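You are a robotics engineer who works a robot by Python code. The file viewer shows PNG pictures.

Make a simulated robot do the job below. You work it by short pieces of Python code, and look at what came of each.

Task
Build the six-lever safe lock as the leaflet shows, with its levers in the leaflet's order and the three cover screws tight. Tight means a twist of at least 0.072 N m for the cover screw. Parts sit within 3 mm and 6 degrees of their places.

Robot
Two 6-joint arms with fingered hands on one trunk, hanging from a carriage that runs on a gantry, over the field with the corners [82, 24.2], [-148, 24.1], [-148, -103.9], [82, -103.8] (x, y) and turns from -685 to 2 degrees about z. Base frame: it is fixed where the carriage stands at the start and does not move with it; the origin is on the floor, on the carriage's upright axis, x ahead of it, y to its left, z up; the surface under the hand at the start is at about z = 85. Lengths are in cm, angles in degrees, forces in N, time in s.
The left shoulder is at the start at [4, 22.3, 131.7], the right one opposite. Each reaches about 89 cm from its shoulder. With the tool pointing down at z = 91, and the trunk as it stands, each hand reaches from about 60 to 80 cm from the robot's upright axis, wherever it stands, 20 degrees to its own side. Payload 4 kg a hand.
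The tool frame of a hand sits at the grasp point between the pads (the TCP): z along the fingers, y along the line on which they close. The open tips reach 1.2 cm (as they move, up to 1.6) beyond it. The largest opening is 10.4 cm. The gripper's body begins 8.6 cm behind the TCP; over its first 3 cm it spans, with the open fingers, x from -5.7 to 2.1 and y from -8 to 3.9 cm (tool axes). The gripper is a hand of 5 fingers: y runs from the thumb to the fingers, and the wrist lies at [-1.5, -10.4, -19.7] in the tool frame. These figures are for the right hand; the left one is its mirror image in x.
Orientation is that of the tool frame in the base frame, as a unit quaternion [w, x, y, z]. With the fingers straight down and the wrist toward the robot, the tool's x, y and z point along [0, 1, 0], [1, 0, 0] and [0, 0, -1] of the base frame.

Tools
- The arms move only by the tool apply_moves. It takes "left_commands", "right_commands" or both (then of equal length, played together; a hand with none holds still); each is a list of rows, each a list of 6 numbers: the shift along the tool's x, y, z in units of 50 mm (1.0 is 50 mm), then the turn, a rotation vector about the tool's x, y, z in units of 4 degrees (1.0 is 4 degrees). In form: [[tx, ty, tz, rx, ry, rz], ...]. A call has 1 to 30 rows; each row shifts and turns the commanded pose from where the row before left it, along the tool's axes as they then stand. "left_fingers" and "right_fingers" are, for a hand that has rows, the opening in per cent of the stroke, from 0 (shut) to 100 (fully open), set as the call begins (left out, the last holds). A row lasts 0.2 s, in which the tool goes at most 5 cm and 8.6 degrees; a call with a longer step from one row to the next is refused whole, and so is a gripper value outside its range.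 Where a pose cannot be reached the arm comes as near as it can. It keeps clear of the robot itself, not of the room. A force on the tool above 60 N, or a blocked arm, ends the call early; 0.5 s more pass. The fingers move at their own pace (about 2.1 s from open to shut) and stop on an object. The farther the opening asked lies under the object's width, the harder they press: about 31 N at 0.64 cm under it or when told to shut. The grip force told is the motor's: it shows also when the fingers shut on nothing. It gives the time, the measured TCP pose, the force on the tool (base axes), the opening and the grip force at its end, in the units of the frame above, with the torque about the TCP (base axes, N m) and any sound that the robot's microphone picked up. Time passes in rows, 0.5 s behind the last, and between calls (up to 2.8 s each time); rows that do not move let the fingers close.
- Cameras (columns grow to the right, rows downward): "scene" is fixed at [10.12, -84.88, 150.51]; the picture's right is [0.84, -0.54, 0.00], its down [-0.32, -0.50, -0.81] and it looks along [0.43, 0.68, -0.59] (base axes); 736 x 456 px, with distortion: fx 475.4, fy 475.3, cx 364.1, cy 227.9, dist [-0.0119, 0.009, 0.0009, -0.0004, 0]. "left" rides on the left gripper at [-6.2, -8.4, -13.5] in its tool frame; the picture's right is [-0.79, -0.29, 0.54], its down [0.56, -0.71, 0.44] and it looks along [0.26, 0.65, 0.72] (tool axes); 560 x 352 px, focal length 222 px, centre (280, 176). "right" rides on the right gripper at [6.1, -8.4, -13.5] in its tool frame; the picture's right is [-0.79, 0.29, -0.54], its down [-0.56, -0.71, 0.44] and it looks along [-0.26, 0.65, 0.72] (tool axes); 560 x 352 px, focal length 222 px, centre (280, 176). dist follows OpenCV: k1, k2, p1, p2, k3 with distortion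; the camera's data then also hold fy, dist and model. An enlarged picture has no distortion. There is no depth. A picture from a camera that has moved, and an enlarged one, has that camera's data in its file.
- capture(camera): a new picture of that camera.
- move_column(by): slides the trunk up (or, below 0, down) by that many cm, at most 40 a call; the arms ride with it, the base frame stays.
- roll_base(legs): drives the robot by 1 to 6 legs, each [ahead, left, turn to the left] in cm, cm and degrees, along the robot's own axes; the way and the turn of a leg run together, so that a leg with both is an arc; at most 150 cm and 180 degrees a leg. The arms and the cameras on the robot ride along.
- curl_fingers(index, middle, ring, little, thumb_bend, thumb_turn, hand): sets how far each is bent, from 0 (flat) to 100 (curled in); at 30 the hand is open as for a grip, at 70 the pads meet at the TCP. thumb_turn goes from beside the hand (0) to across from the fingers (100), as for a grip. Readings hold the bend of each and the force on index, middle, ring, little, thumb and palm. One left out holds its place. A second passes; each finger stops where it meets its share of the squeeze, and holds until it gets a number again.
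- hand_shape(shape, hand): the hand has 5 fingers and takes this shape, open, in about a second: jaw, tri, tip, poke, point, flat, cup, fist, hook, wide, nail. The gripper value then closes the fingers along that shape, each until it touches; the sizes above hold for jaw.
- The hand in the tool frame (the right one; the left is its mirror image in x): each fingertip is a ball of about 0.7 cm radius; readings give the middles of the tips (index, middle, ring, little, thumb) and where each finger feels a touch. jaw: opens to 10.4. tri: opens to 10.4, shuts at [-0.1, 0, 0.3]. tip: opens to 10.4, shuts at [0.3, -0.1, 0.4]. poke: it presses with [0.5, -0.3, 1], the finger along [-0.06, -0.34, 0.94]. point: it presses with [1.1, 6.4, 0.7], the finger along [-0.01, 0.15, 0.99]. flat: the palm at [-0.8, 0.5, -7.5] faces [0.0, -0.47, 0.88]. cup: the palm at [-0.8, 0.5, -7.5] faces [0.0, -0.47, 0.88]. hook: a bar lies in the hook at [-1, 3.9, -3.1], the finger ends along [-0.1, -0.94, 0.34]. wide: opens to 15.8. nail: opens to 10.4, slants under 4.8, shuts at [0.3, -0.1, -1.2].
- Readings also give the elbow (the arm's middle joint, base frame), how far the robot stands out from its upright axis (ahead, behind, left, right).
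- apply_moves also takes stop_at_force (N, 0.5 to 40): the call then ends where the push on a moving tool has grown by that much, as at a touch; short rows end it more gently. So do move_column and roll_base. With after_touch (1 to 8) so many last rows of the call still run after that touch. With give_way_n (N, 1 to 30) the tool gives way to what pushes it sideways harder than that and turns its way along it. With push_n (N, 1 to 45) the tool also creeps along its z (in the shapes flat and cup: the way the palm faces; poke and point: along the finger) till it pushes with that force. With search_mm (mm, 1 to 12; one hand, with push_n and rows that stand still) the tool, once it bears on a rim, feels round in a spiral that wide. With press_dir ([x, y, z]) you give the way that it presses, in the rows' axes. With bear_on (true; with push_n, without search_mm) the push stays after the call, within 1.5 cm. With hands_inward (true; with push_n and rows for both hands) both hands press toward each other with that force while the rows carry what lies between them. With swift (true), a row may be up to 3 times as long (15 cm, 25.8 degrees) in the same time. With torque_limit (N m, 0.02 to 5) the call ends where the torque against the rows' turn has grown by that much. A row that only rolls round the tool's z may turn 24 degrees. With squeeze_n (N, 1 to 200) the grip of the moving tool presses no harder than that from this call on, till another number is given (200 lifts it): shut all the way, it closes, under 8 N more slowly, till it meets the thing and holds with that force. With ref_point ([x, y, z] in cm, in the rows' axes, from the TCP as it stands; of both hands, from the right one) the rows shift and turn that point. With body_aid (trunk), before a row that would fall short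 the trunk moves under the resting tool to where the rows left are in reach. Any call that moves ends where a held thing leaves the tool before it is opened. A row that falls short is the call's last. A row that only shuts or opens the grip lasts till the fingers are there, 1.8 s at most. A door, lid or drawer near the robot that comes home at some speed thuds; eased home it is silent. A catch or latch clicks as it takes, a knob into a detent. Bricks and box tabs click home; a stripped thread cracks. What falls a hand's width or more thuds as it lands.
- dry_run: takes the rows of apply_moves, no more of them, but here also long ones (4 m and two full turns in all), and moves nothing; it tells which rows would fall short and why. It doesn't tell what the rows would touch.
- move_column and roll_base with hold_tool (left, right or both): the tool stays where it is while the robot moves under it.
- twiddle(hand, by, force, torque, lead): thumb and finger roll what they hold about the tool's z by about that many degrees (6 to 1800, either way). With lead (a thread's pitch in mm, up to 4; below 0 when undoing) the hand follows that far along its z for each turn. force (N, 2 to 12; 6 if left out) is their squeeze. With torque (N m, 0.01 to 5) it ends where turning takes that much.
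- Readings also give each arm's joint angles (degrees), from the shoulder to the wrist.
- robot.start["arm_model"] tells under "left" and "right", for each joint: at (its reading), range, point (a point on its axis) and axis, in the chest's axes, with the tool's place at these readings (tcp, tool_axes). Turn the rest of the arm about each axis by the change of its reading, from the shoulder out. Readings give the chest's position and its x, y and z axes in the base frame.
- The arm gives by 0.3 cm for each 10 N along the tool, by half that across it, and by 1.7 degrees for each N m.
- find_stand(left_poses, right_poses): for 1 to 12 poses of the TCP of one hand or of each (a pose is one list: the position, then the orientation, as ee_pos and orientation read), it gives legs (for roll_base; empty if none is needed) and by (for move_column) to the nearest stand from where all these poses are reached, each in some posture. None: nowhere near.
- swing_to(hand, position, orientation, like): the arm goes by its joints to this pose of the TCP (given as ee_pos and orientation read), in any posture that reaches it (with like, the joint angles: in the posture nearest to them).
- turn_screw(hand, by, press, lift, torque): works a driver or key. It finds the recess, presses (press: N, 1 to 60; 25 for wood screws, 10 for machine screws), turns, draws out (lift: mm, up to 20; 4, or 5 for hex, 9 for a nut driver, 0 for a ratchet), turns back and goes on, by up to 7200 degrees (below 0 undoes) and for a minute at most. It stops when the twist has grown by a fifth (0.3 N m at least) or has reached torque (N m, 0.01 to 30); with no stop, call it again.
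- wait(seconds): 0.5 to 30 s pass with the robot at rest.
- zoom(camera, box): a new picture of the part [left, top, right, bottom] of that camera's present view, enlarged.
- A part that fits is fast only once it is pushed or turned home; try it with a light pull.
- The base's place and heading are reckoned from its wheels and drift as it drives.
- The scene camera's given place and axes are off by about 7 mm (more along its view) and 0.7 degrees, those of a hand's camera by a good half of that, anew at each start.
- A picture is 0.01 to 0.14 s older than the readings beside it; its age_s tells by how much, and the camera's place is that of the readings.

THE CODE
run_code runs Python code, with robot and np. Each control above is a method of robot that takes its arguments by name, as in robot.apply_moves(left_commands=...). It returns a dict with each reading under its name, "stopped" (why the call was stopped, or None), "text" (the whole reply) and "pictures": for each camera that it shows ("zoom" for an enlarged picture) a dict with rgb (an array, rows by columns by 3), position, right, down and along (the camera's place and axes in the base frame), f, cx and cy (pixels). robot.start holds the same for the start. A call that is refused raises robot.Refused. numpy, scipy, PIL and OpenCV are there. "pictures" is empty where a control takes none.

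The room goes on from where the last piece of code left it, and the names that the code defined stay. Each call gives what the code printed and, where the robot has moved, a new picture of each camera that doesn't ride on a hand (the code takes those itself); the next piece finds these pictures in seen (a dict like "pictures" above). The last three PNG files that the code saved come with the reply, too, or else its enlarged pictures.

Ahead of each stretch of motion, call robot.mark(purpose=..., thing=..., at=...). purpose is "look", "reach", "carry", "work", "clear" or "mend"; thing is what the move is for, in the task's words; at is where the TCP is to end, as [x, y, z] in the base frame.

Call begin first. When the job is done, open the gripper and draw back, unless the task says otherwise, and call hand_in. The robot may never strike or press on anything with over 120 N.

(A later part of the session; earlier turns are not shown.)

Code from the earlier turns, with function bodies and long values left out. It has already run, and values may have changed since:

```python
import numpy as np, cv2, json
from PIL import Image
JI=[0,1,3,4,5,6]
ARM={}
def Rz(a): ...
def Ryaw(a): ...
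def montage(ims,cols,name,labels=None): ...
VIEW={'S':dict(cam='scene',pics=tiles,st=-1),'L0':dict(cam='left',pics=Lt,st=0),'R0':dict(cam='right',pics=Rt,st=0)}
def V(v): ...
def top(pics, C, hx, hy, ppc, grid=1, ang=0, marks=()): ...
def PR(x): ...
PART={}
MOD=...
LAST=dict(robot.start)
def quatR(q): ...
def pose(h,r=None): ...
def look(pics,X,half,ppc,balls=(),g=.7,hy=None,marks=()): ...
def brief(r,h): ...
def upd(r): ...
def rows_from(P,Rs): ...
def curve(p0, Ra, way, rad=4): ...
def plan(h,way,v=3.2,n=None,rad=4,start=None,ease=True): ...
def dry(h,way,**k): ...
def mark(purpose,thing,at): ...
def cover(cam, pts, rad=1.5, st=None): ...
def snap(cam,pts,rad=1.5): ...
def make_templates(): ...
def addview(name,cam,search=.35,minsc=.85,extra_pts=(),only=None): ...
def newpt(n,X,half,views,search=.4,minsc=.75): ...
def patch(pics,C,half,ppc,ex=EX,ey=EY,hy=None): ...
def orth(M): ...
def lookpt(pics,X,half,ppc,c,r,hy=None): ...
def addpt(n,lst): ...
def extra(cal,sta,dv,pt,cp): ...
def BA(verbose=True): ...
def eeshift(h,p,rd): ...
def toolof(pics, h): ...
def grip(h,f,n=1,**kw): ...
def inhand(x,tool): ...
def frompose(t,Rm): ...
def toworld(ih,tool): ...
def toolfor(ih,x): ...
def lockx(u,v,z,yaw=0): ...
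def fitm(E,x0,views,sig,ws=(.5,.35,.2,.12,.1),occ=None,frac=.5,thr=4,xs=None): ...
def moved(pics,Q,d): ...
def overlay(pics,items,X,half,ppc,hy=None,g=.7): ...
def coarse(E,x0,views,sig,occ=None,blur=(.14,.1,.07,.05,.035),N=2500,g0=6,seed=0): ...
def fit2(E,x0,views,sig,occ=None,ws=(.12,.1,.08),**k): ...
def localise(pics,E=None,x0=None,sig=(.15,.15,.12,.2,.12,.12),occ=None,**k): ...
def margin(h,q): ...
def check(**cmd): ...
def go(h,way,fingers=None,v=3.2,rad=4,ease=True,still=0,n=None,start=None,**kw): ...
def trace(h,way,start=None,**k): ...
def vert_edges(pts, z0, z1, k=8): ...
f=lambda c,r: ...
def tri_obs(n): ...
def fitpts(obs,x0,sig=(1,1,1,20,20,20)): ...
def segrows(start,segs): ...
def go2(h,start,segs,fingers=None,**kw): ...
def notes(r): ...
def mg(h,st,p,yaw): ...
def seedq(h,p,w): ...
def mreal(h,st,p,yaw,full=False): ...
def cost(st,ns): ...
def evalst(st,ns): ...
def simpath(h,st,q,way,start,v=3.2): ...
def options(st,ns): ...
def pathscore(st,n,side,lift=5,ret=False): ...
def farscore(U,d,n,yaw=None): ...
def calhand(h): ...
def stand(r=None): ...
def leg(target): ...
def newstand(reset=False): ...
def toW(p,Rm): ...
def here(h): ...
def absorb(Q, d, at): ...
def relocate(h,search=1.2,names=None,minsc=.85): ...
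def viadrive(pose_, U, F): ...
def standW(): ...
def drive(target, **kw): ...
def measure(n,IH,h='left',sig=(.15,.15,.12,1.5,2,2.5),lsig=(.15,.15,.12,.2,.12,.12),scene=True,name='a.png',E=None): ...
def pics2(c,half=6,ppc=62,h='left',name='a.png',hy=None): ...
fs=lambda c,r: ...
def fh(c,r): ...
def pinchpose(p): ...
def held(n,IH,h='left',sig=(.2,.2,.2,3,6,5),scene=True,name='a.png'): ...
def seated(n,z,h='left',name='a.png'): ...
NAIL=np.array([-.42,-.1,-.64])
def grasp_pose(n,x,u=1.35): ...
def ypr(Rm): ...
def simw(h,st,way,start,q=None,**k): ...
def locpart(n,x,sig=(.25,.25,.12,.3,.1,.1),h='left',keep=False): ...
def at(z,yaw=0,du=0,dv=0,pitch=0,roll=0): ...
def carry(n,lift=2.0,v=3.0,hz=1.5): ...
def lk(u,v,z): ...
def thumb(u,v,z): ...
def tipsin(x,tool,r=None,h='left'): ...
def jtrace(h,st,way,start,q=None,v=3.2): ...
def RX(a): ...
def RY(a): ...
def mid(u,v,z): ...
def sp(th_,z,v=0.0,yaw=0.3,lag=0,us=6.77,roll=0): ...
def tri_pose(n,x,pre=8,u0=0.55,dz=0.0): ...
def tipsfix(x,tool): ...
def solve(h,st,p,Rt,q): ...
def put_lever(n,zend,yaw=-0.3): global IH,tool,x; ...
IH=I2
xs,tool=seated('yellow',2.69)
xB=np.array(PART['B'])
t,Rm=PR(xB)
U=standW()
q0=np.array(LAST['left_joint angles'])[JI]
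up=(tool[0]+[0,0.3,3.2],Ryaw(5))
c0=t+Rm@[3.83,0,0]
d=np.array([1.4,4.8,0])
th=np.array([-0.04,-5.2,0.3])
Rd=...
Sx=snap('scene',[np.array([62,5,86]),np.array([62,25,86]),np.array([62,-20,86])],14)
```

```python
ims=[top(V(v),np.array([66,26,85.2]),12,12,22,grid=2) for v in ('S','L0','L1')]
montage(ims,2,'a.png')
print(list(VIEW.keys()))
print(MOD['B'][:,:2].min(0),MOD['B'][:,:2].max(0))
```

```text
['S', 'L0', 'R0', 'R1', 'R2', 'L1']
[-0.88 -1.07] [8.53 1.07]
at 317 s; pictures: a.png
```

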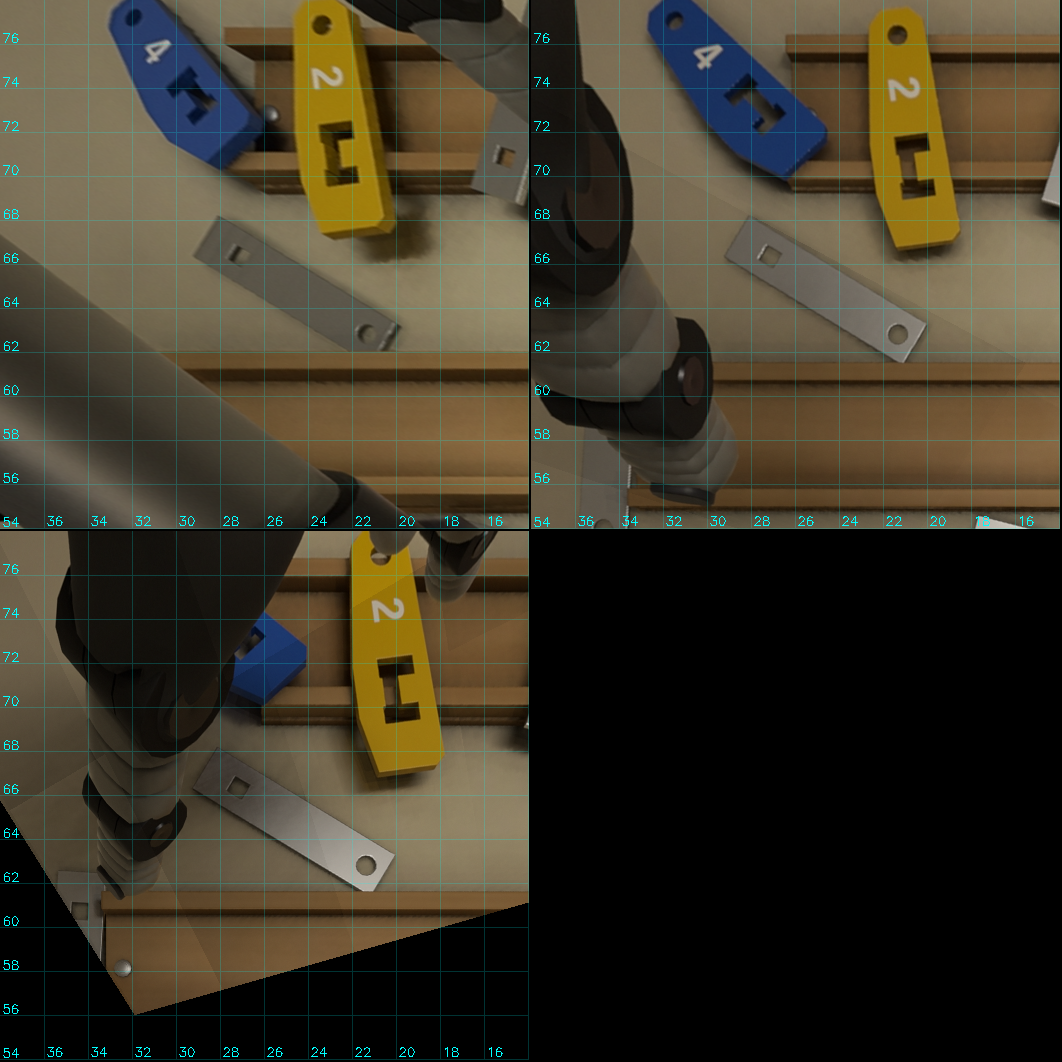

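```python
th=np.array(th);Rd=Ryaw(100)@RX(-3)
pr=c0+[0,0,.6]-Rd@th
way=[(np.array([63.5,7,92.]),Ryaw(52),52),(pr+[0,-.6,3.4],Rd,100),(pr+[0,0,1.8],Rd,100)]
q1,m,s6,dj=simpath('left',U,np.array(LAST['left_joint angles'])[JI],[up],tool);print(q1,m)
q2,m,s6,dj=simpath('left',U,q1,way,up);print(q2,m,s6,dj)
def dragp(dx,dy,yaw,dz=.6):
    R_=Ryaw(yaw)@RX(-3);return c0+[dx,dy,dz]-R_@th,R_
q3,m,s6,dj=simpath('left',U,q2,[dragp(0,0,100),dragp(1.2,2.2,90),dragp(2.0,5.6,50)],way[-1][:2]);print(q3,m,s6,dj)
for hd in (8.7,15,25,35):
    xe=np.r_[c0+[2,5.6,0]-Rz(hd)@[3.83,0,0],hd,0,0];g=grasp_pose('B',xe,4.0);print(hd,g[0],ypr(g[1]),solve('left',U,g[0],g[1],q3))
mark('clear','yellow lever',up[0]);r=go('left',[up],start=tool,v=1.6)
tool=here('left')
mark('reach','spacer',way[-1][0]);r=go('left',way,start=tool,fingers=85,v=3.6)
P,tool=locpart('B',xB,sig=(.4,.4,.12,.5,.1,.1));print(tool[0],toW(*pose('left'))[0],LAST['left_fingertips'])
tips=[tool[0]+tool[1]@np.array(a) for a in LAST['left_fingertips']];print(np.round(tips,2))
Sx=snap('scene',[c0],9)
montage([overlay(v,[(MOD['B'],xB)],c0+[0,3,0],9,40) for v in (Sx,P)],2,'a.png')
```

```text
[-15.715   4.953 108.336 -21.176 -65.466  46.589] 14.952529319818641
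[-20.347  48.463  65.127  21.379 -75.89  128.754] 18.945287707528003 67.3028355548922 9.98106426452948
[-18.949  48.095  45.506  11.875 -28.276  89.983] 43.506383537514786 28.27565753668941 8.383334102332327
8.7 [66.54  30.196 84.369] [108.594   0.      0.   ] (array([  5.486,  41.684,  30.647,  14.567, -66.293, 119.319]), np.float64(28.647205787052854))
15 [66.543 30.168 84.369] [114.894   0.      0.   ] (array([ 17.405,  40.756,  13.658,  10.785, -62.045, 119.285]), -9)
25 [66.555 30.123 84.369] [124.894   0.      0.   ] (array([ 24.711,  40.299,   4.409,  10.734, -63.707, 121.995]), -9)
35 [66.573 30.082 84.369] [134.894   0.      0.   ] (array([ 26.525,  40.468,   3.379,  13.539, -68.711, 126.399]), -9)
t=318.4 left p=[ 61.74 -15.72  93.17] ypr=[4.9 0.1 0.2] F=[-0.8, 0.0, -0.7] T=[-0.01, 0.02, 0.01] open=3.52 grip=0.1 ff=[0.0, 0.0, 0.0, 0.1, 0.0, 0.0] stop=None

t=322.0 left p=[64.   29.76 88.11] ypr=[100.   -2.9   0.1] F=[-0.6, 0.5, 0.2] T=[-0.01, 0.0, 0.01] open=9.03 grip=0.1 ff=[0.0, 0.1, 0.0, 0.1, 0.0, 0.0] stop=None

localise [-0.143 -0.075  0.029  0.006 -0.001  0.005] {'n': 71, 'inl': 62, 'med': 0.008, 'sd': array([0.04, 0.04, 0.09, 0.21, 0.1 , 0.1 ])}
[64.07  29.809 88.128] [64.001 29.649 88.11 ] [[-0.91, 4.98, 0.45], [0.97, -0.42, -4.76], [2.64, -0.75, -5.47], [4.22, -1.01, -6.16], [0.01, -5.31, 0.26]]
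[[64.09 34.89 87.92]
 [63.24 28.99 92.86]
 [61.67 28.34 93.56]
 [60.16 27.78 94.24]
 [64.99 24.6  87.6 ]]
at 322 s; pictures: scene, a.png
```

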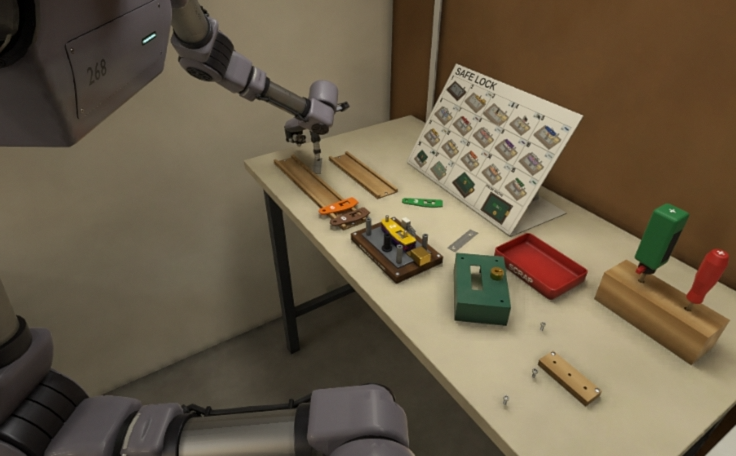

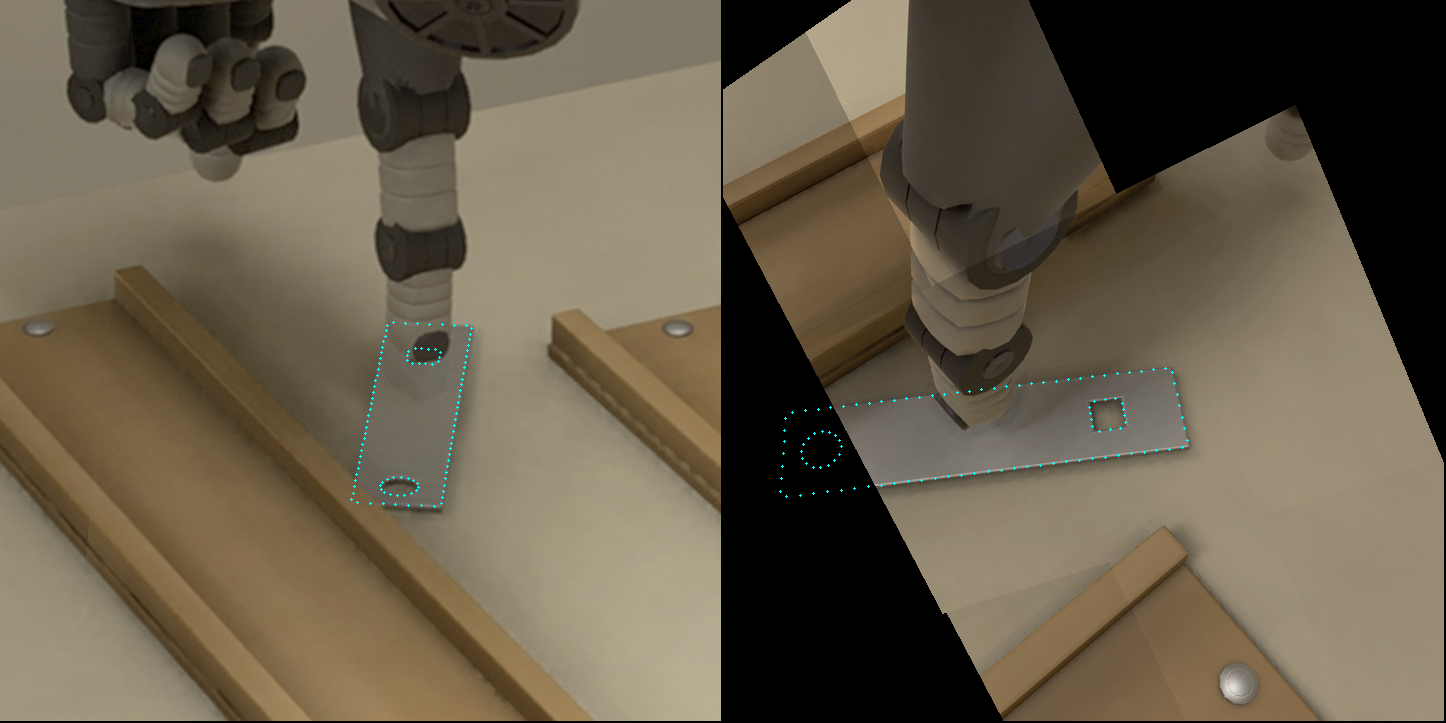

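```python
th=np.array(LAST['left_fingertips'][4])
mark('reach','spacer',dragp(0,0,100)[0])
r=go2('left',tool,[dragp(0,0,100,1.2)+(2,),dragp(0,0,100,.35)+(2,)],stop_at_force=5)
t1=here('left');tb=t1[0]+t1[1]@np.array(LAST['left_fingertips'][4]);print(tb,tb-c0)
```

```text
t=323.7 left p=[63.72 29.9  86.57] ypr=[99.8 -2.9 -0. ] F=[-0.1, -0.5, 1.5] T=[-0.08, -0.02, -0.04] open=8.91 grip=0.0 ff=[0.0, 0.1, 0.0, 0.0, 1.6, 0.0] stop=stopped in row 4 (left hand): the force on the tool changed by as much as was asked; the commanded pose now lies on the row's line, as far along as the tool got
stopped in row 4 (left hand): the force on the tool changed by as much as was asked; the commanded pose now lies on the row's line, as far along as the tool got
[64.673 24.7   85.788] [-0.129  0.09   0.559]
at 324 s; pictures: scene
```

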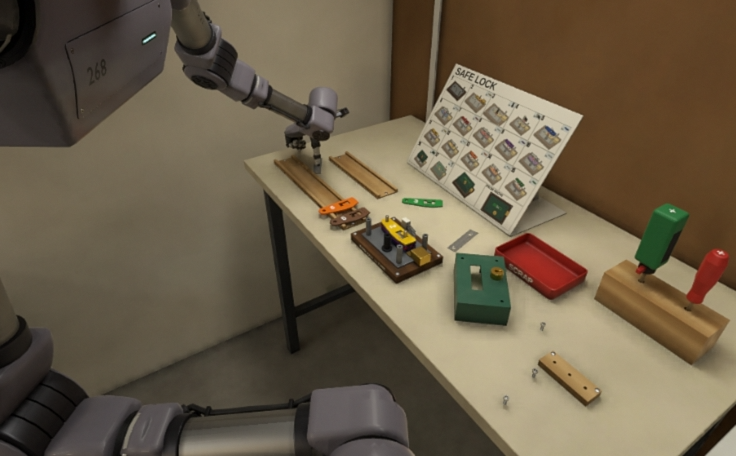

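```python
th=np.array(LAST['left_fingertips'][4]);Rt=t1[1]
def dp(dx,dy,tw):
    R_=Rz(tw)@Rt;return tb+[dx,dy,0]-R_@th,R_
K=np.array([[0,0,0],[1.3,2.0,-14],[2.1,5.3,-55]]);S=[]
for s in np.linspace(0,1,5)[1:]:S.append(dp(*(K[0]+(K[1]-K[0])*s))+(1,))
for s in np.linspace(0,1,9)[1:]:S.append(dp(*(K[1]+(K[2]-K[1])*s))+(1,))
mark('work','spacer',S[-1][0])
r=go2('left',t1,[t1+(3,)]+S,push_n=5.5,press_dir=list(Rt.T@[0,0,-1.]))
tl=here('left');tb2=tl[0]+tl[1]@np.array(LAST['left_fingertips'][4]);print(tb2,tb2-c0)
Sx=snap('scene',[c0+[2,5,0]],9);P=snap('left',[c0+[2,5,0],c0+[6,5,0],c0+[-2,5,0],c0+[2,1,0],c0+[2,9,0]],3)
montage([top(v,np.array([66,29,85.2]),9,9,38,grid=2) for v in (Sx,P)],2,'a.png')
```

```text
t=327.2 left p=[70.49 33.8  86.53] ypr=[44.6 -2.4 -0.1] F=[0.9, -0.8, 5.1] T=[-0.19, 0.16, 0.05] open=8.71 grip=0.1 ff=[0.0, 0.0, 0.1, 0.1, 4.6, 0.1] stop=None
[67.017 30.238 85.918] [2.215 5.628 0.689]
at 327 s; pictures: scene, a.png
```

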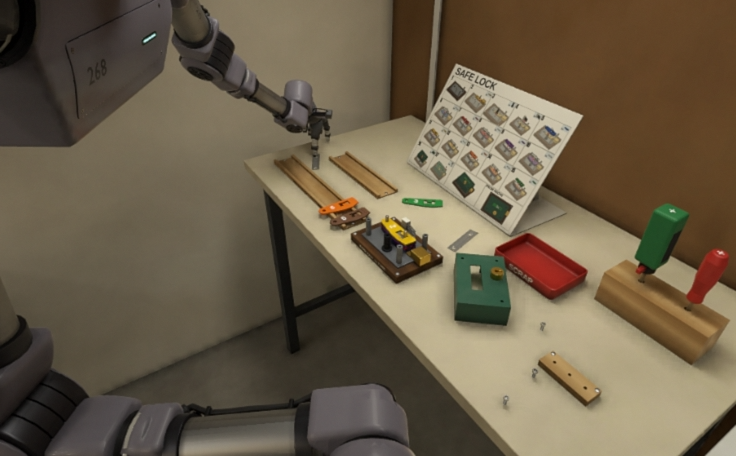

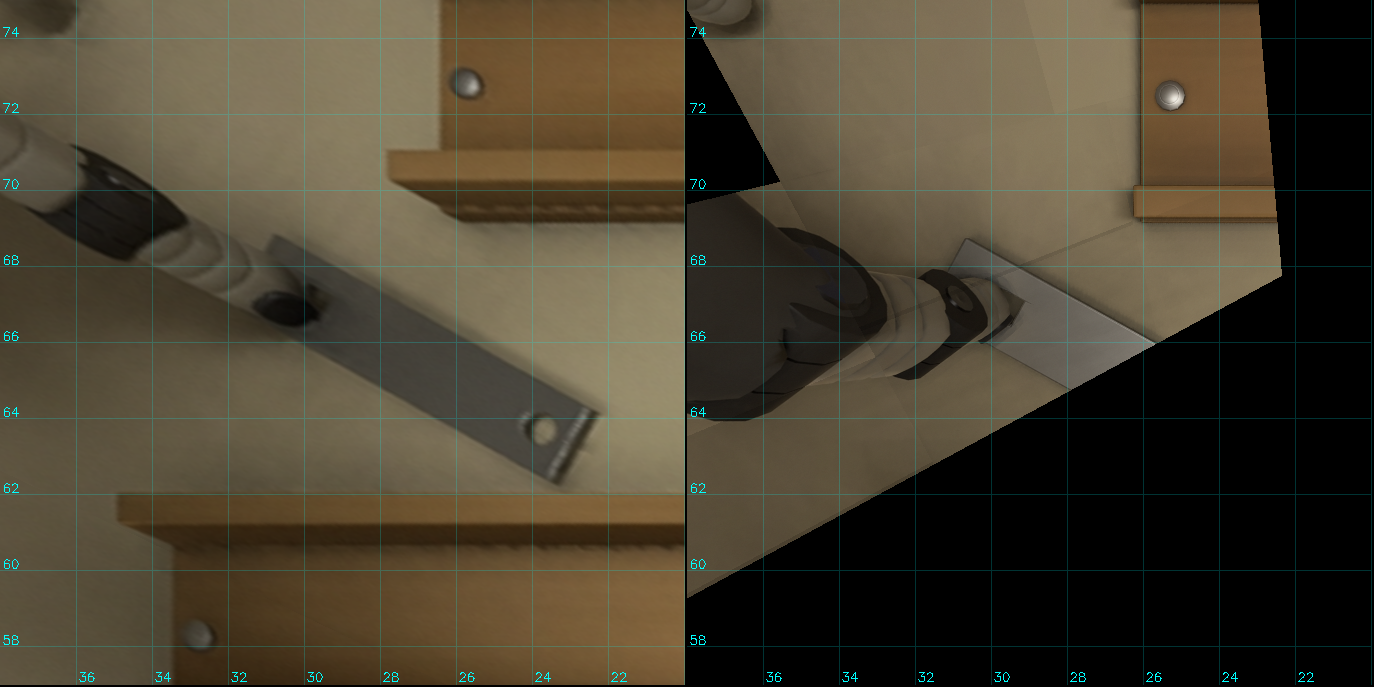

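```python
x,info=fit2(MOD['B'],np.array([63.6,23.6,85.23,61,0,0]),[Sx],(.4,.4,.02,3,.1,.1));print(x,info);xB1=x
t,Rm=PR(x);print('thumb in part',(tb2-t)@Rm)
print(IH)
xe=x.copy();xe[:3]+=Rm@[2.6,0,0]
g=grasp_pose('B',xe,4.0);print(g[0],ypr(g[1]))
IHs=inhand(xe,g[:2]);
pl=[toolfor(IHs,lockx(0,0,z)) for z in (3.3,7.5)]
qU=np.array([-18.1, 8.4,103.8, -14.0, -54.6, 52.0]);qg=np.array([0,45,45,15,-70,135.])
res=[]
for X in np.arange(6,27,2.):
  for Y in np.arange(-34,-5,3.):
    for Hd in (-45,-35,-25,-15):
      for Z in (145.75,):
        st=np.array([X,Y,Hd,Z])
        q,m0=solve('left',st,g[0],g[1],qg)
        if m0<5:continue
        ms=[solve('left',st,p[0],p[1],qU) for p in pl]
        res.append((round(min(m0,ms[0][1],ms[1][1]),1),X,Y,Hd,Z,q.round(),ms[0][0].round(),ms[1][0].round()))
res.sort(key=lambda a:-a[0])
for a in res[:12]:print(a)
```

```text
[63.69  23.74  85.233 60.618 -0.056  0.002] {'n': 96, 'inl': 77, 'med': 0.033, 'sd': array([0.02, 0.04, 0.02, 0.2 , 0.08, 0.1 ])}
thumb in part [7.295 0.289 0.678]
(array([ 0.872, -0.076, -0.768]), array([[-0.984, -0.093, -0.154],
       [-0.091,  0.996, -0.016],
       [ 0.154, -0.002, -0.988]]))
[66.694 29.129 84.379] [160.511   0.007  -0.056]
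(np.float64(6.2), np.float64(20.0), np.float64(-25.0), -45, 145.75, array([ -8.,  49.,  21.,  57., -78., 148.]), array([-34.,  -3., 112., -37., -59.,  67.]), array([-35.,  -4., 120., -35., -65.,  61.]))
(np.float64(4.5), np.float64(18.0), np.float64(-22.0), -45, 145.75, array([-11.,  49.,  31.,  58., -83., 156.]), array([-28.,  -4., 109., -37., -61.,  64.]), array([-28.,  -5., 117., -36., -67.,  59.]))
(np.float64(4.0), np.float64(24.0), np.float64(-28.0), -45, 145.75, array([-24.,  50.,  34.,  67., -76., 153.]), array([-42.,  -4., 115., -40., -54.,  70.]), array([-44.,  -6., 124., -38., -59.,  63.]))
(np.float64(3.3), np.float64(16.0), np.float64(-19.0), -45, 145.75, array([ -8.,  48.,  34.,  55., -86., 159.]), array([-22.,  -5., 105., -38., -63.,  63.]), array([-22.,  -7., 113., -37., -69.,  57.]))
(np.float64(2.4), np.float64(14.0), np.float64(-16.0), -45, 145.75, array([ -3.,  47.,  33.,  51., -88., 161.]), array([-16.,  -6., 101., -39., -65.,  62.]), array([-16.,  -8., 109., -38., -71.,  57.]))
(np.float64(2.1), np.float64(22.0), np.float64(-25.0), -45, 145.75, array([-25.,  51.,  42.,  67., -79., 159.]), array([-36.,  -6., 113., -40., -57.,  67.]), array([-37.,  -8., 121., -38., -62.,  60.]))
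(np.float64(1.7), np.float64(12.0), np.float64(-13.0), -45, 145.75, array([  5.,  45.,  29.,  45., -89., 161.]), array([-10.,  -7.,  96., -39., -66.,  62.]), array([-10.,  -8., 104., -38., -72.,  57.]))
(np.float64(0.7), np.float64(20.0), np.float64(-22.0), -45, 145.75, array([-23.,  51.,  46.,  65., -82., 164.]), array([-30.,  -7., 110., -40., -59.,  64.]), array([-31.,  -9., 118., -39., -65.,  58.]))
(np.float64(-0.3), np.float64(18.0), np.float64(-19.0), -45, 145.75, array([-19.,  50.,  47.,  63., -85., 166.]), array([-24.,  -8., 106., -41., -62.,  63.]), array([-24., -10., 115., -39., -67.,  57.]))
(np.float64(-0.3), np.float64(26.0), np.float64(-28.0), -45, 145.75, array([-34.,  51.,  45.,  72., -74., 159.]), array([-45.,  -8., 115., -43., -51.,  70.]), array([-46., -10., 124., -40., -56.,  62.]))
(np.float64(-0.6), np.float64(26.0), np.float64(-31.0), -35, 145.75, array([ -2.,  47.,  20.,  46., -77., 144.]), array([-41.,  -8., 115., -38., -49.,  57.]), array([-42., -11., 124., -36., -54.,  50.]))
(np.float64(-2.0), np.float64(24.0), np.float64(-25.0), -45, 145.75, array([-33.,  52.,  51.,  71., -76., 164.]), array([-39.,  -9., 113., -43., -54.,  66.]), array([-40., -12., 122., -41., -59.,  59.]))
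at 327 s; pictures: none, as the robot has not moved
```

```python
t1=here('left');dd=2.7*np.array([np.cos(np.radians(60)),np.sin(np.radians(60)),0])
mark('work','spacer',t1[0]+dd)
r=go2('left',t1,[t1+(2,),(t1[0]+dd,t1[1],6)],push_n=6,press_dir=list(t1[1].T@[0,0,-1.]))
tl=here('left');tb2=tl[0]+tl[1]@np.array(LAST['left_fingertips'][4]);print(tb2)
Sx=snap('scene',[c0+[2,5,0]],9);P=snap('left',[c0+[2,5,0],c0+[6,5,0],c0+[-2,5,0],c0+[2,1,0],c0+[2,9,0]],3)
x0=xB1.copy();x0[:3]+=dd
x,info=fit2(MOD['B'],x0,[Sx],(.6,.6,.02,3,.1,.1));print(x,info);xB2=x
t,Rm=PR(x);print('thumb in part',(tb2-t)@Rm)
montage([overlay(v,[(MOD['B'],x)],c0+[2,5,0],9,40) for v in (Sx,P)],2,'a.png')
```

```text
t=329.4 left p=[71.83 36.14 86.38] ypr=[44.6 -2.4 -0. ] F=[-2.1, -1.4, 7.6] T=[-0.36, 0.32, 0.0] open=8.86 grip=0.0 ff=[0.1, 0.0, 0.1, 0.1, 7.2, 0.0] stop=None
[68.155 32.374 85.828]
[64.771 25.757 85.233 60.637 -0.057  0.001] {'n': 98, 'inl': 72, 'med': 0.032, 'sd': array([0.02, 0.04, 0.02, 0.2 , 0.08, 0.1 ])}
thumb in part [7.427 0.296 0.587]
at 329 s; pictures: scene, a.png
```

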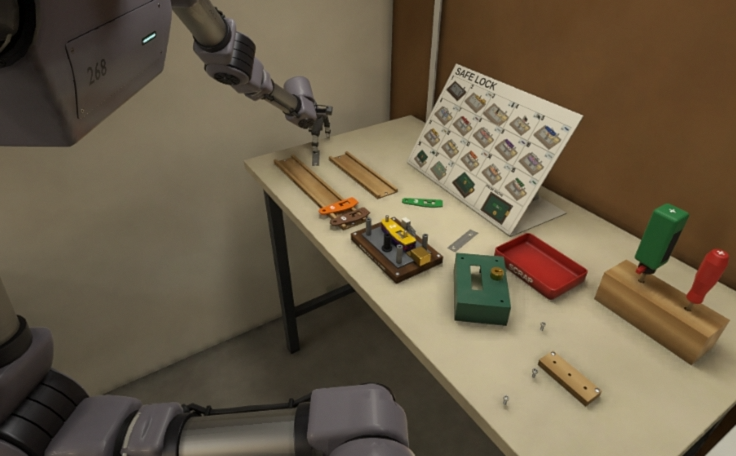

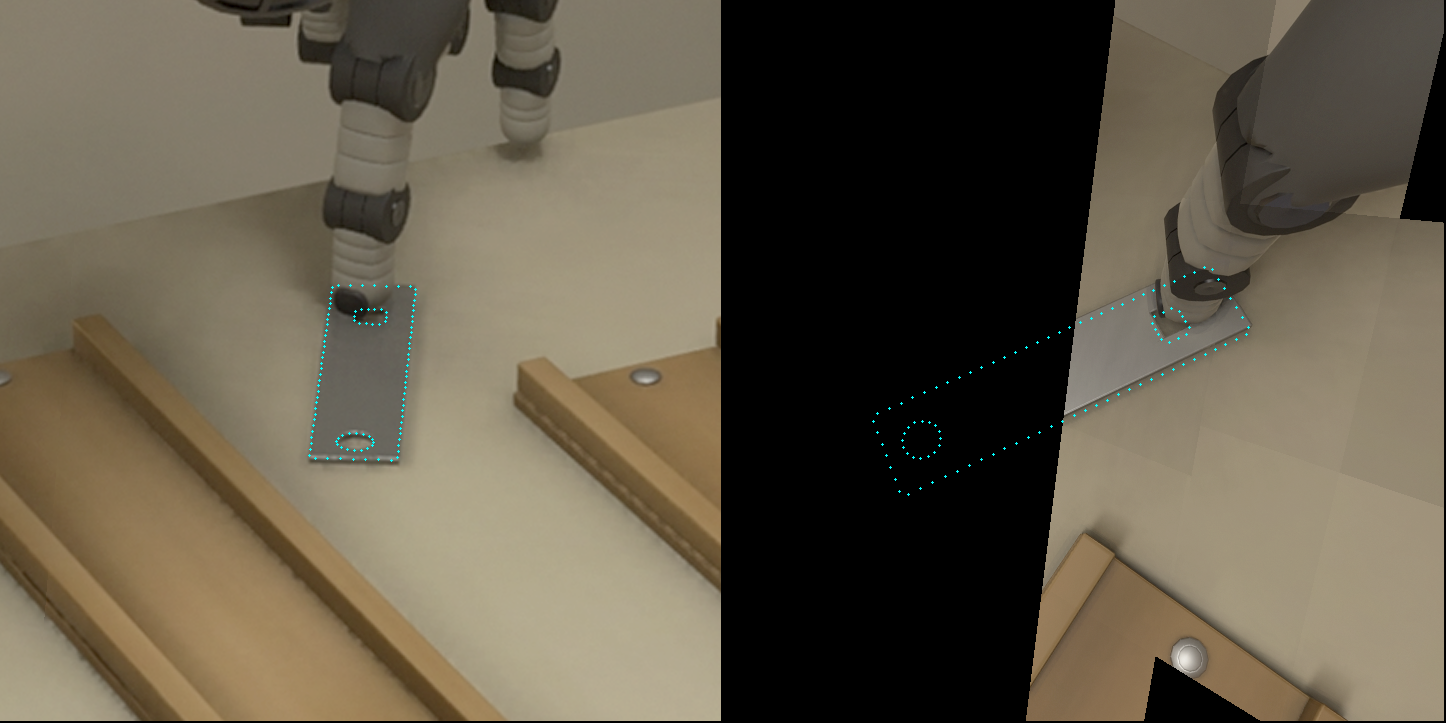

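```python
g=grasp_pose('B',xB2,4.0);print(g[0],ypr(g[1]))
res=[]
for dx in np.arange(2,11,1.):
  for dy in np.arange(0,13,2.):
    for dh in (0,):
        st=U+[dx,dy,dh,0]
        q,m0=solve('left',st,g[0],g[1],qg);q1,m1=solve('left',st,g[0]+[0,0,4],g[1],q)
        if min(m0,m1)>8:res.append((round(min(m0,m1),1),dx,dy,dh,q.round(),q1.round()))
res.sort(key=lambda a:np.hypot(a[1],a[2]))
for a in res[:20]:print(a)
print(ARM['left']['rng'])
```

```text
[66.498 28.881 84.377] [160.531   0.008  -0.056]
[[ -66.  170.]
 [ -23.  147.]
 [   2.  144.]
 [-164.  164.]
 [-115.  115.]
 [-172.  172.]]
at 329 s; pictures: none, as the robot has not moved
```

```python
res=[]
for dx in np.arange(2,19,2.):
  for dy in np.arange(-4,17,2.):
    for dh in (-10,0,10,20):
        st=U+[dx,dy,dh,0]
        q,m0=solve('left',st,g[0],g[1],qg);q1,m1=solve('left',st,g[0]+[0,0,4],g[1],q)
        res.append((round(min(m0,m1),1),dx,dy,dh,q.round(),q1.round()))
res.sort(key=lambda a:-a[0])
for a in res[:14]:print(a)
print()
for a in res:
    if a[3]==0 and a[0]>0:print(a)
```

```text
(np.float64(13.7), np.float64(12.0), np.float64(-2.0), 10, array([ 16.,  39.,  26.,  25., -88., 149.]), array([  1.,  45.,  51.,  37., -99., 158.]))
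(np.float64(13.4), np.float64(16.0), np.float64(-4.0), 20, array([ 22.,  33.,  27.,  14., -89., 147.]), array([  11.,   38.,   50.,   22., -102.,  152.]))
(np.float64(13.3), np.float64(14.0), np.float64(-4.0), 10, array([ 10.,  41.,  31.,  30., -88., 150.]), array([ -4.,  47.,  54.,  41., -97., 159.]))
(np.float64(12.7), np.float64(14.0), np.float64(-2.0), 20, array([ 29.,  31.,  19.,  10., -86., 147.]), array([  15.,   35.,   47.,   19., -102.,  152.]))
(np.float64(12.0), np.float64(18.0), np.float64(-4.0), 20, array([ 12.,  35.,  41.,  20., -94., 150.]), array([   4.,   39.,   58.,   27., -103.,  155.]))
(np.float64(11.2), np.float64(8.0), np.float64(4.0), 10, array([ 24.,  34.,  23.,  19., -90., 153.]), array([  11.,   39.,   49.,   29., -104.,  160.]))
(np.float64(10.8), np.float64(10.0), np.float64(2.0), 10, array([ 16.,  37.,  33.,  24., -93., 154.]), array([   5.,   42.,   54.,   34., -103.,  161.]))
(np.float64(10.6), np.float64(16.0), np.float64(-2.0), 20, array([ 16.,  33.,  38.,  16., -94., 151.]), array([   8.,   37.,   55.,   23., -104.,  155.]))
(np.float64(10.0), np.float64(12.0), np.float64(-4.0), 0, array([  5.,  46.,  19.,  41., -81., 146.]), array([-20.,  55.,  53.,  60., -88., 162.]))
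(np.float64(9.9), np.float64(12.0), np.float64(0.0), 10, array([  9.,  39.,  38.,  28., -93., 155.]), array([  -1.,   44.,   57.,   38., -101.,  162.]))
(np.float64(9.9), np.float64(12.0), np.float64(2.0), 20, array([ 28.,  28.,  25.,   9., -91., 151.]), array([  18.,   31.,   48.,   16., -105.,  154.]))
(np.float64(9.9), np.float64(14.0), np.float64(0.0), 20, array([ 21.,  30.,  33.,  13., -94., 151.]), array([  13.,   34.,   52.,   19., -105.,  155.]))
(np.float64(9.6), np.float64(18.0), np.float64(-2.0), 20, array([  9.,  34.,  48.,  20., -97., 154.]), array([   2.,   38.,   62.,   27., -105.,  158.]))
(np.float64(9.3), np.float64(14.0), np.float64(-2.0), 10, array([  4.,  41.,  42.,  32., -92., 155.]), array([ -6.,  47.,  59.,  43., -99., 163.]))

(np.float64(10.0), np.float64(12.0), np.float64(-4.0), 0, array([  5.,  46.,  19.,  41., -81., 146.]), array([-20.,  55.,  53.,  60., -88., 162.]))
(np.float64(6.7), np.float64(6.0), np.float64(4.0), 0, array([ 17.,  41.,  18.,  31., -86., 152.]), array([ -4.,  49.,  51.,  48., -98., 165.]))
(np.float64(5.7), np.float64(14.0), np.float64(-4.0), 0, array([-12.,  48.,  42.,  52., -84., 157.]), array([-28.,  57.,  60.,  65., -85., 166.]))
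(np.float64(5.6), np.float64(8.0), np.float64(2.0), 0, array([  5.,  44.,  32.,  39., -89., 156.]), array([-10.,  51.,  55.,  53., -96., 166.]))
(np.float64(5.1), np.float64(12.0), np.float64(-2.0), 0, array([ -8.,  47.,  40.,  48., -87., 157.]), array([-23.,  55.,  59.,  62., -89., 167.]))
(np.float64(5.0), np.float64(10.0), np.float64(0.0), 0, array([ -2.,  46.,  37.,  44., -88., 157.]), array([-17.,  53.,  58.,  58., -93., 167.]))
(np.float64(4.6), np.float64(4.0), np.float64(8.0), 0, array([ 17.,  39.,  25.,  30., -91., 157.]), array([   2.,   45.,   52.,   43., -102.,  167.]))
(np.float64(3.5), np.float64(2.0), np.float64(12.0), 0, array([ 25.,  36.,  18.,  24., -90., 158.]), array([   8.,   42.,   50.,   38., -105.,  168.]))
(np.float64(2.9), np.float64(6.0), np.float64(6.0), 0, array([  7.,  42.,  36.,  37., -93., 160.]), array([  -5.,   48.,   56.,   49., -100.,  169.]))
(np.float64(2.1), np.float64(16.0), np.float64(-4.0), 0, array([-21.,  50.,  51.,  57., -83., 162.]), array([-35.,  59.,  66.,  69., -82., 170.]))
(np.float64(1.6), np.float64(8.0), np.float64(4.0), 0, array([ -0.,  44.,  42.,  42., -92., 161.]), array([-12.,  51.,  60.,  54., -97., 170.]))
(np.float64(1.3), np.float64(4.0), np.float64(10.0), 0, array([ 12.,  39.,  36.,  33., -95., 162.]), array([   1.,   45.,   56.,   43., -104.,  171.]))
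(np.float64(1.2), np.float64(14.0), np.float64(-2.0), 0, array([-17.,  49.,  50.,  54., -86., 162.]), array([-30.,  57.,  65.,  66., -86., 171.]))
(np.float64(0.9), np.float64(10.0), np.float64(2.0), 0, array([ -6.,  46.,  46.,  46., -91., 162.]), array([-18.,  53.,  63.,  58., -94., 171.]))
(np.float64(0.8), np.float64(2.0), np.float64(14.0), 0, array([ 19.,  36.,  32.,  28., -96., 163.]), array([   8.,   41.,   53.,   38., -106.,  171.]))
(np.float64(0.8), np.float64(12.0), np.float64(0.0), 0, array([-12.,  47.,  49.,  50., -89., 163.]), array([-24.,  56.,  64.,  63., -90., 171.]))
at 329 s; pictures: none, as the robot has not moved
```

```python
F=U+[9,.3,0,0]
tool=here('left');up=(tool[0]+[0,0,2.6],tool[1])
hov=(g[0]+[0,0,1.6],g[1])
qa,m=solve('left',F,up[0],up[1],np.array(LAST['left_joint angles'])[JI]);print(qa,m)
way=[((up[0]+hov[0])/2+[0,0,.6],Ryaw(105),105),(g[0]+[0,0,2.6],Ryaw(156),156),hov+(160.5,)]
print(simw('left',F,way,up,q=qa))
mark('clear','spacer',up[0]);r=go2('left',tool,[up+(3,)])
mark('reach','spacer',hov[0]);r=drive(F[:3],hold_tool='left');brief(r,'left')
tool=here('left');print(tool[0],simw('left',standW(),way,tool))
```

```text
[-48.568  55.772  63.258   0.337 -22.258 120.13 ] 17.43171902891008
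(array([ -5.,  48.,  43.,  47., -91., 159.]), np.float64(12.5), 30, 10)
t=330.5 left p=[71.74 36.12 88.65] ypr=[44.8 -2.9  0.2] F=[0.2, -0.2, -0.5] T=[-0.01, 0.0, 0.05] open=9.11 grip=0.0 ff=[0.0, 0.0, 0.0, 0.0, 0.0, 0.0] stop=None
drive [ 19.166 -23.54  -34.854 145.74 ] None []
t=333.0 left p=[71.59 35.99 88.76] ypr=[44.6 -2.8  0.2] F=[-0.3, 1.1, -0.5] T=[0.01, -0.02, 0.02] open=9.11 grip=0.0 ff=[0.1, 0.1, 0.0, 0.0, 0.0, 0.0] stop=None
[71.559 35.935 88.753] (array([ -4.,  48.,  42.,  46., -91., 159.]), np.float64(13.3), 31, 10)
at 333 s; pictures: scene
```

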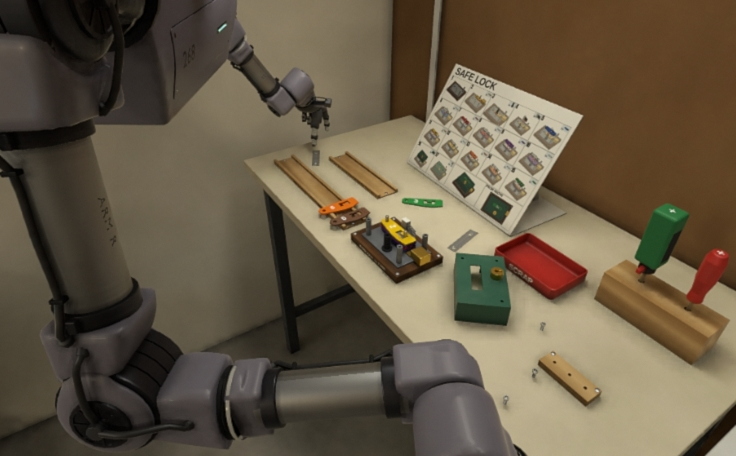

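```python
r=go('left',way,start=tool,fingers=29,v=3.2)
P,tool=locpart('B',xB2,sig=(.4,.4,.12,.5,.1,.1),keep=True);print(tool[0]-hov[0],ypr(tool[1]),standW())
tipsin(xB2,tool)
Sx=snap('scene',[g[0]],9)
montage([overlay(v,[(MOD['B'],xB2)],g[0]+[0,0,1],8,45) for v in (Sx,P)],2,'a.png')
```

```text
t=337.2 left p=[66.38 28.98 86.1 ] ypr=[160.4  -0.   -0.2] F=[0.3, 0.2, -0.3] T=[0.0, -0.01, 0.03] open=3.02 grip=0.0 ff=[0.0, 0.1, 0.0, 0.0, 0.1, 0.0] stop=None

localise [ 0.082  0.103  0.008  0.108 -0.003  0.002] {'n': 66, 'inl': 66, 'med': 0.006, 'sd': array([0.06, 0.02, 0.08, 0.22, 0.1 , 0.1 ])}
[-0.05  -0.092 -0.079] [160.514  -0.226  -0.059] [ 19.021 -23.546 -34.963 145.74 ]
tips in part [[3.91, 2.25, 1.84], [2.59, -0.58, 5.42], [3.9, -2.17, 1.98]]
at 337 s; pictures: scene, a.png
```

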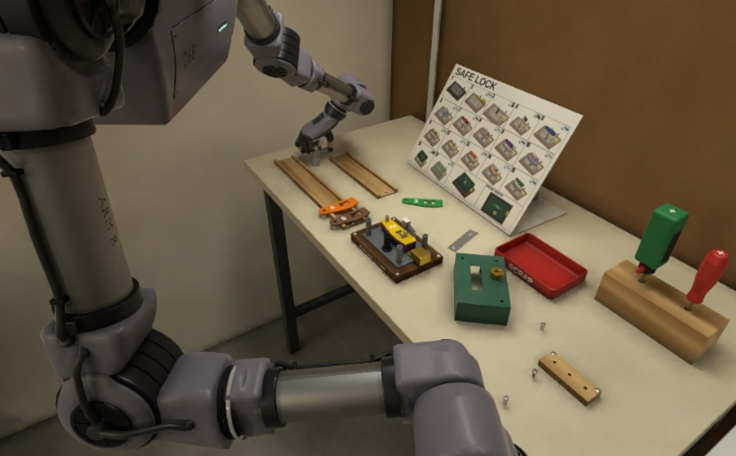

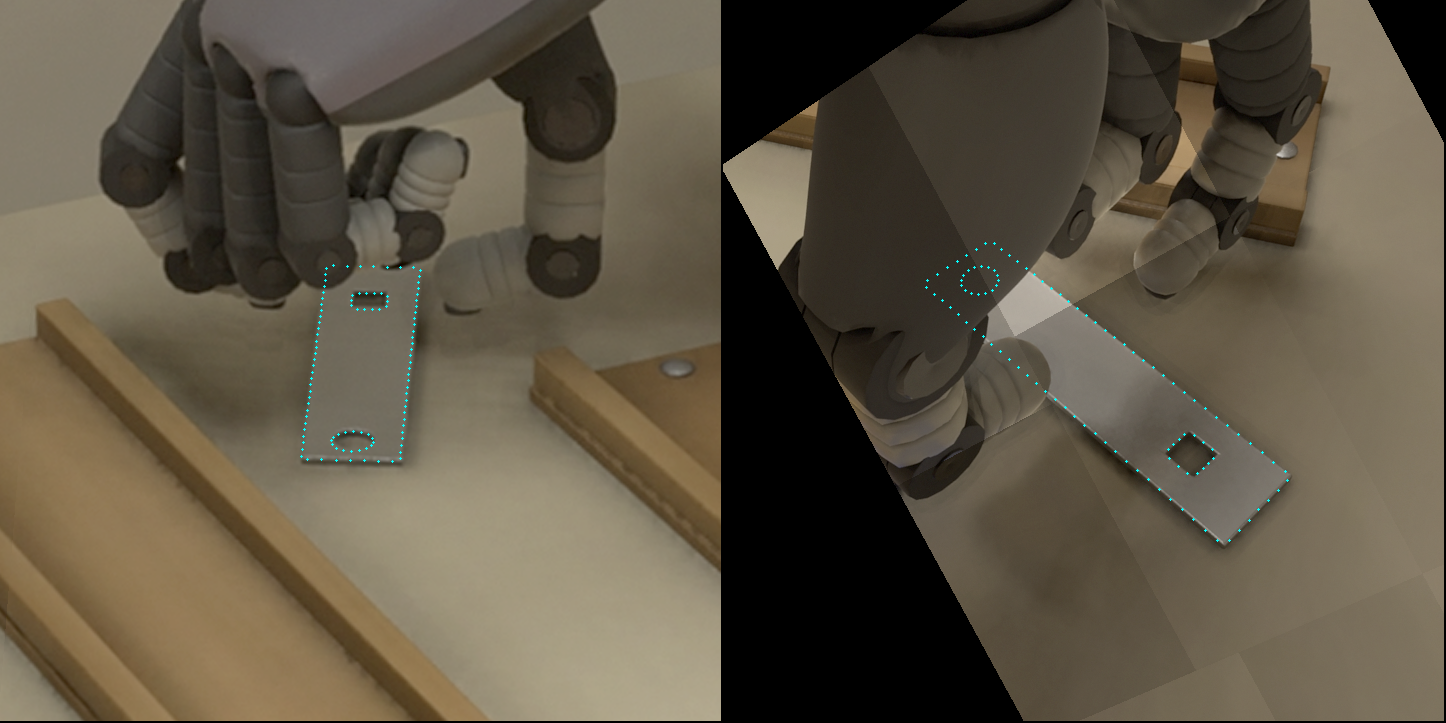

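```python
mark('reach','spacer',g[0])
r=go2('left',tool,[(g[0]+[0,0,.6],g[1],2),(g[0]+[0,0,-.25],g[1],3)],stop_at_force=2.5)
P,tool=locpart('B',xB2);print(tool[0]-g[0],ypr(tool[1]));tipsin(xB2,tool);print(LAST['text'][-600:])
Sx=snap('scene',[g[0]],9)
montage([overlay(v,[(MOD['B'],xB2)],g[0]+[0,0,1],8,45) for v in (Sx,P)],2,'a.png')
```

```text
t=338.9 left p=[66.62 29.06 84.46] ypr=[160.4  -0.1  -0.3] F=[-0.2, 0.7, 2.6] T=[0.03, 0.01, 0.0] open=3.0 grip=0.0 ff=[1.1, 0.1, 0.0, 0.0, 0.8, 0.0] stop=stopped in row 5 (left hand): the force on the tool changed by as much as was asked; the commanded pose now lies on the row's line, as far along as the tool got
stopped in row 5 (left hand): the force on the tool changed by as much as was asked; the commanded pose now lies on the row's line, as far along as the tool got
localise [-0.02  -0.005  0.043  0.06  -0.005  0.005] {'n': 63, 'inl': 62, 'med': 0.009, 'sd': array([0.05, 0.02, 0.08, 0.21, 0.1 , 0.1 ])}
[ 0.074  0.056 -0.01 ] [160.335  -0.249  -0.338]
tips in part [[4.1, 2.21, 0.31], [2.75, -0.61, 3.88], [4.09, -2.22, 0.43]]
 -6.16], [0.03, -1.96, 0.34]]
right_joint angles: [-4.5, 11.4, 0.0, 102.7, 9.9, -61.3, 3.1]
right_elbow: [5.9, -49.64, 111.38]
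left joints allow a turn about the tool's z of: [130.0, 0.0]
trunk travel left (down, up): [-63.1, 16.9]
robot x, y, heading: [18.88, -23.19, -34.9]
stands out: [50.4, 9.4, 80.6, 39.2]
chest position: [19.06, -23.4, 145.76]
chest axes: [[0.8202, -0.572, 0.0001], [0.572, 0.8202, 0.0002], [-0.0002, -0.0001, 1.0]]
stopped in row 5 (left hand): the force on the tool changed by as much as was asked; the commanded pose now lies on the row's line, as far along as the tool got
at 339 s; pictures: scene, a.png
```

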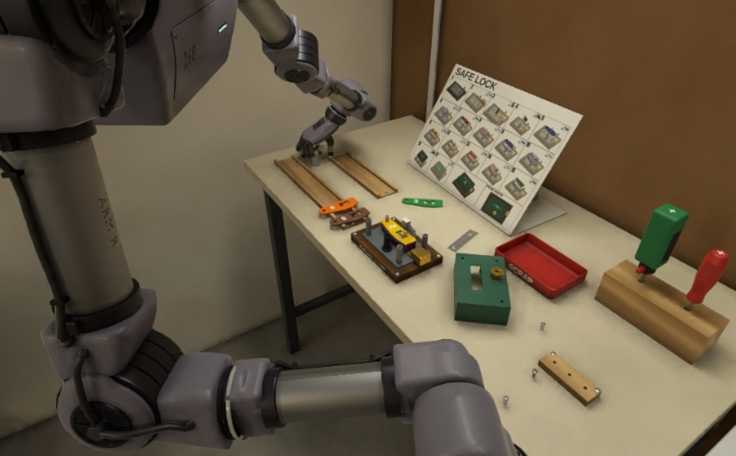

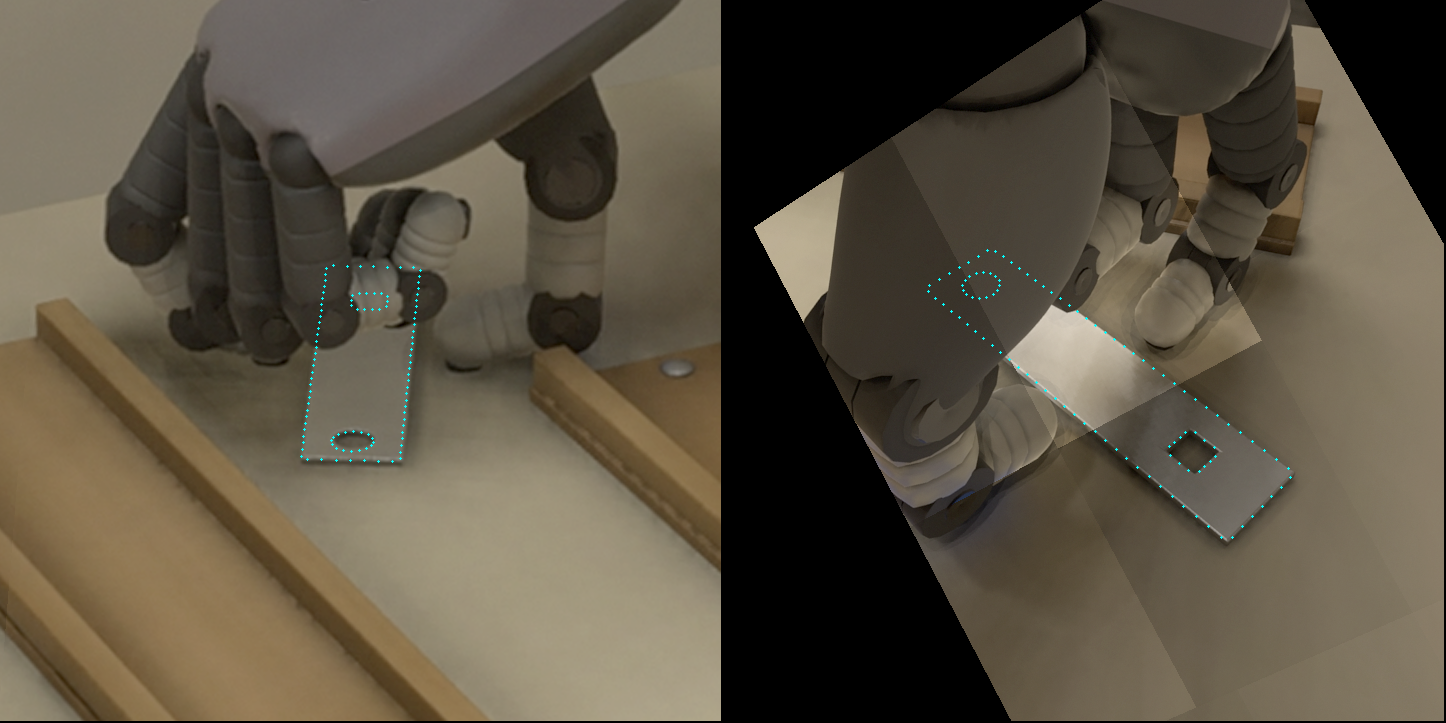

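```python
mark('work','spacer',tool[0])
r=grip('left',0,n=3,squeeze_n=5,push_n=1.5)
tool=here('left');x,IH,tool=held('B',inhand(xB2,tool),sig=(.2,.2,.2,3,4,5));tipsin(x,tool)
```

```text
t=339.9 left p=[66.59 28.95 84.51] ypr=[160.4  -0.   -0.2] F=[-0.5, 0.7, 0.9] T=[-0.02, -0.04, 0.01] open=1.64 grip=5.5 ff=[3.4, 0.0, 0.0, 0.0, 3.9, 0.1] stop=None
tips [[-0.67, 1.38, -1.19], [1.0, -0.33, -4.87], [2.51, -0.68, -5.57], [4.14, -0.99, -6.25], [0.01, -1.73, -1.31]]
world [64.98 25.63 85.26 60.8  -0.98  1.02] {'n': 135, 'inl': 104, 'med': 0.023, 'sd': array([0.01, 0.02, 0.01, 0.18, 0.15, 0.9 ])}
in hand [ 3.564  0.267 -0.809] [] [-99.5  -0.8   0.8]
tips in part [[4.0, 1.8, 0.3], [2.68, -0.11, 4.03], [3.84, -1.38, 0.47]]
at 340 s; pictures: scene, a.png
```

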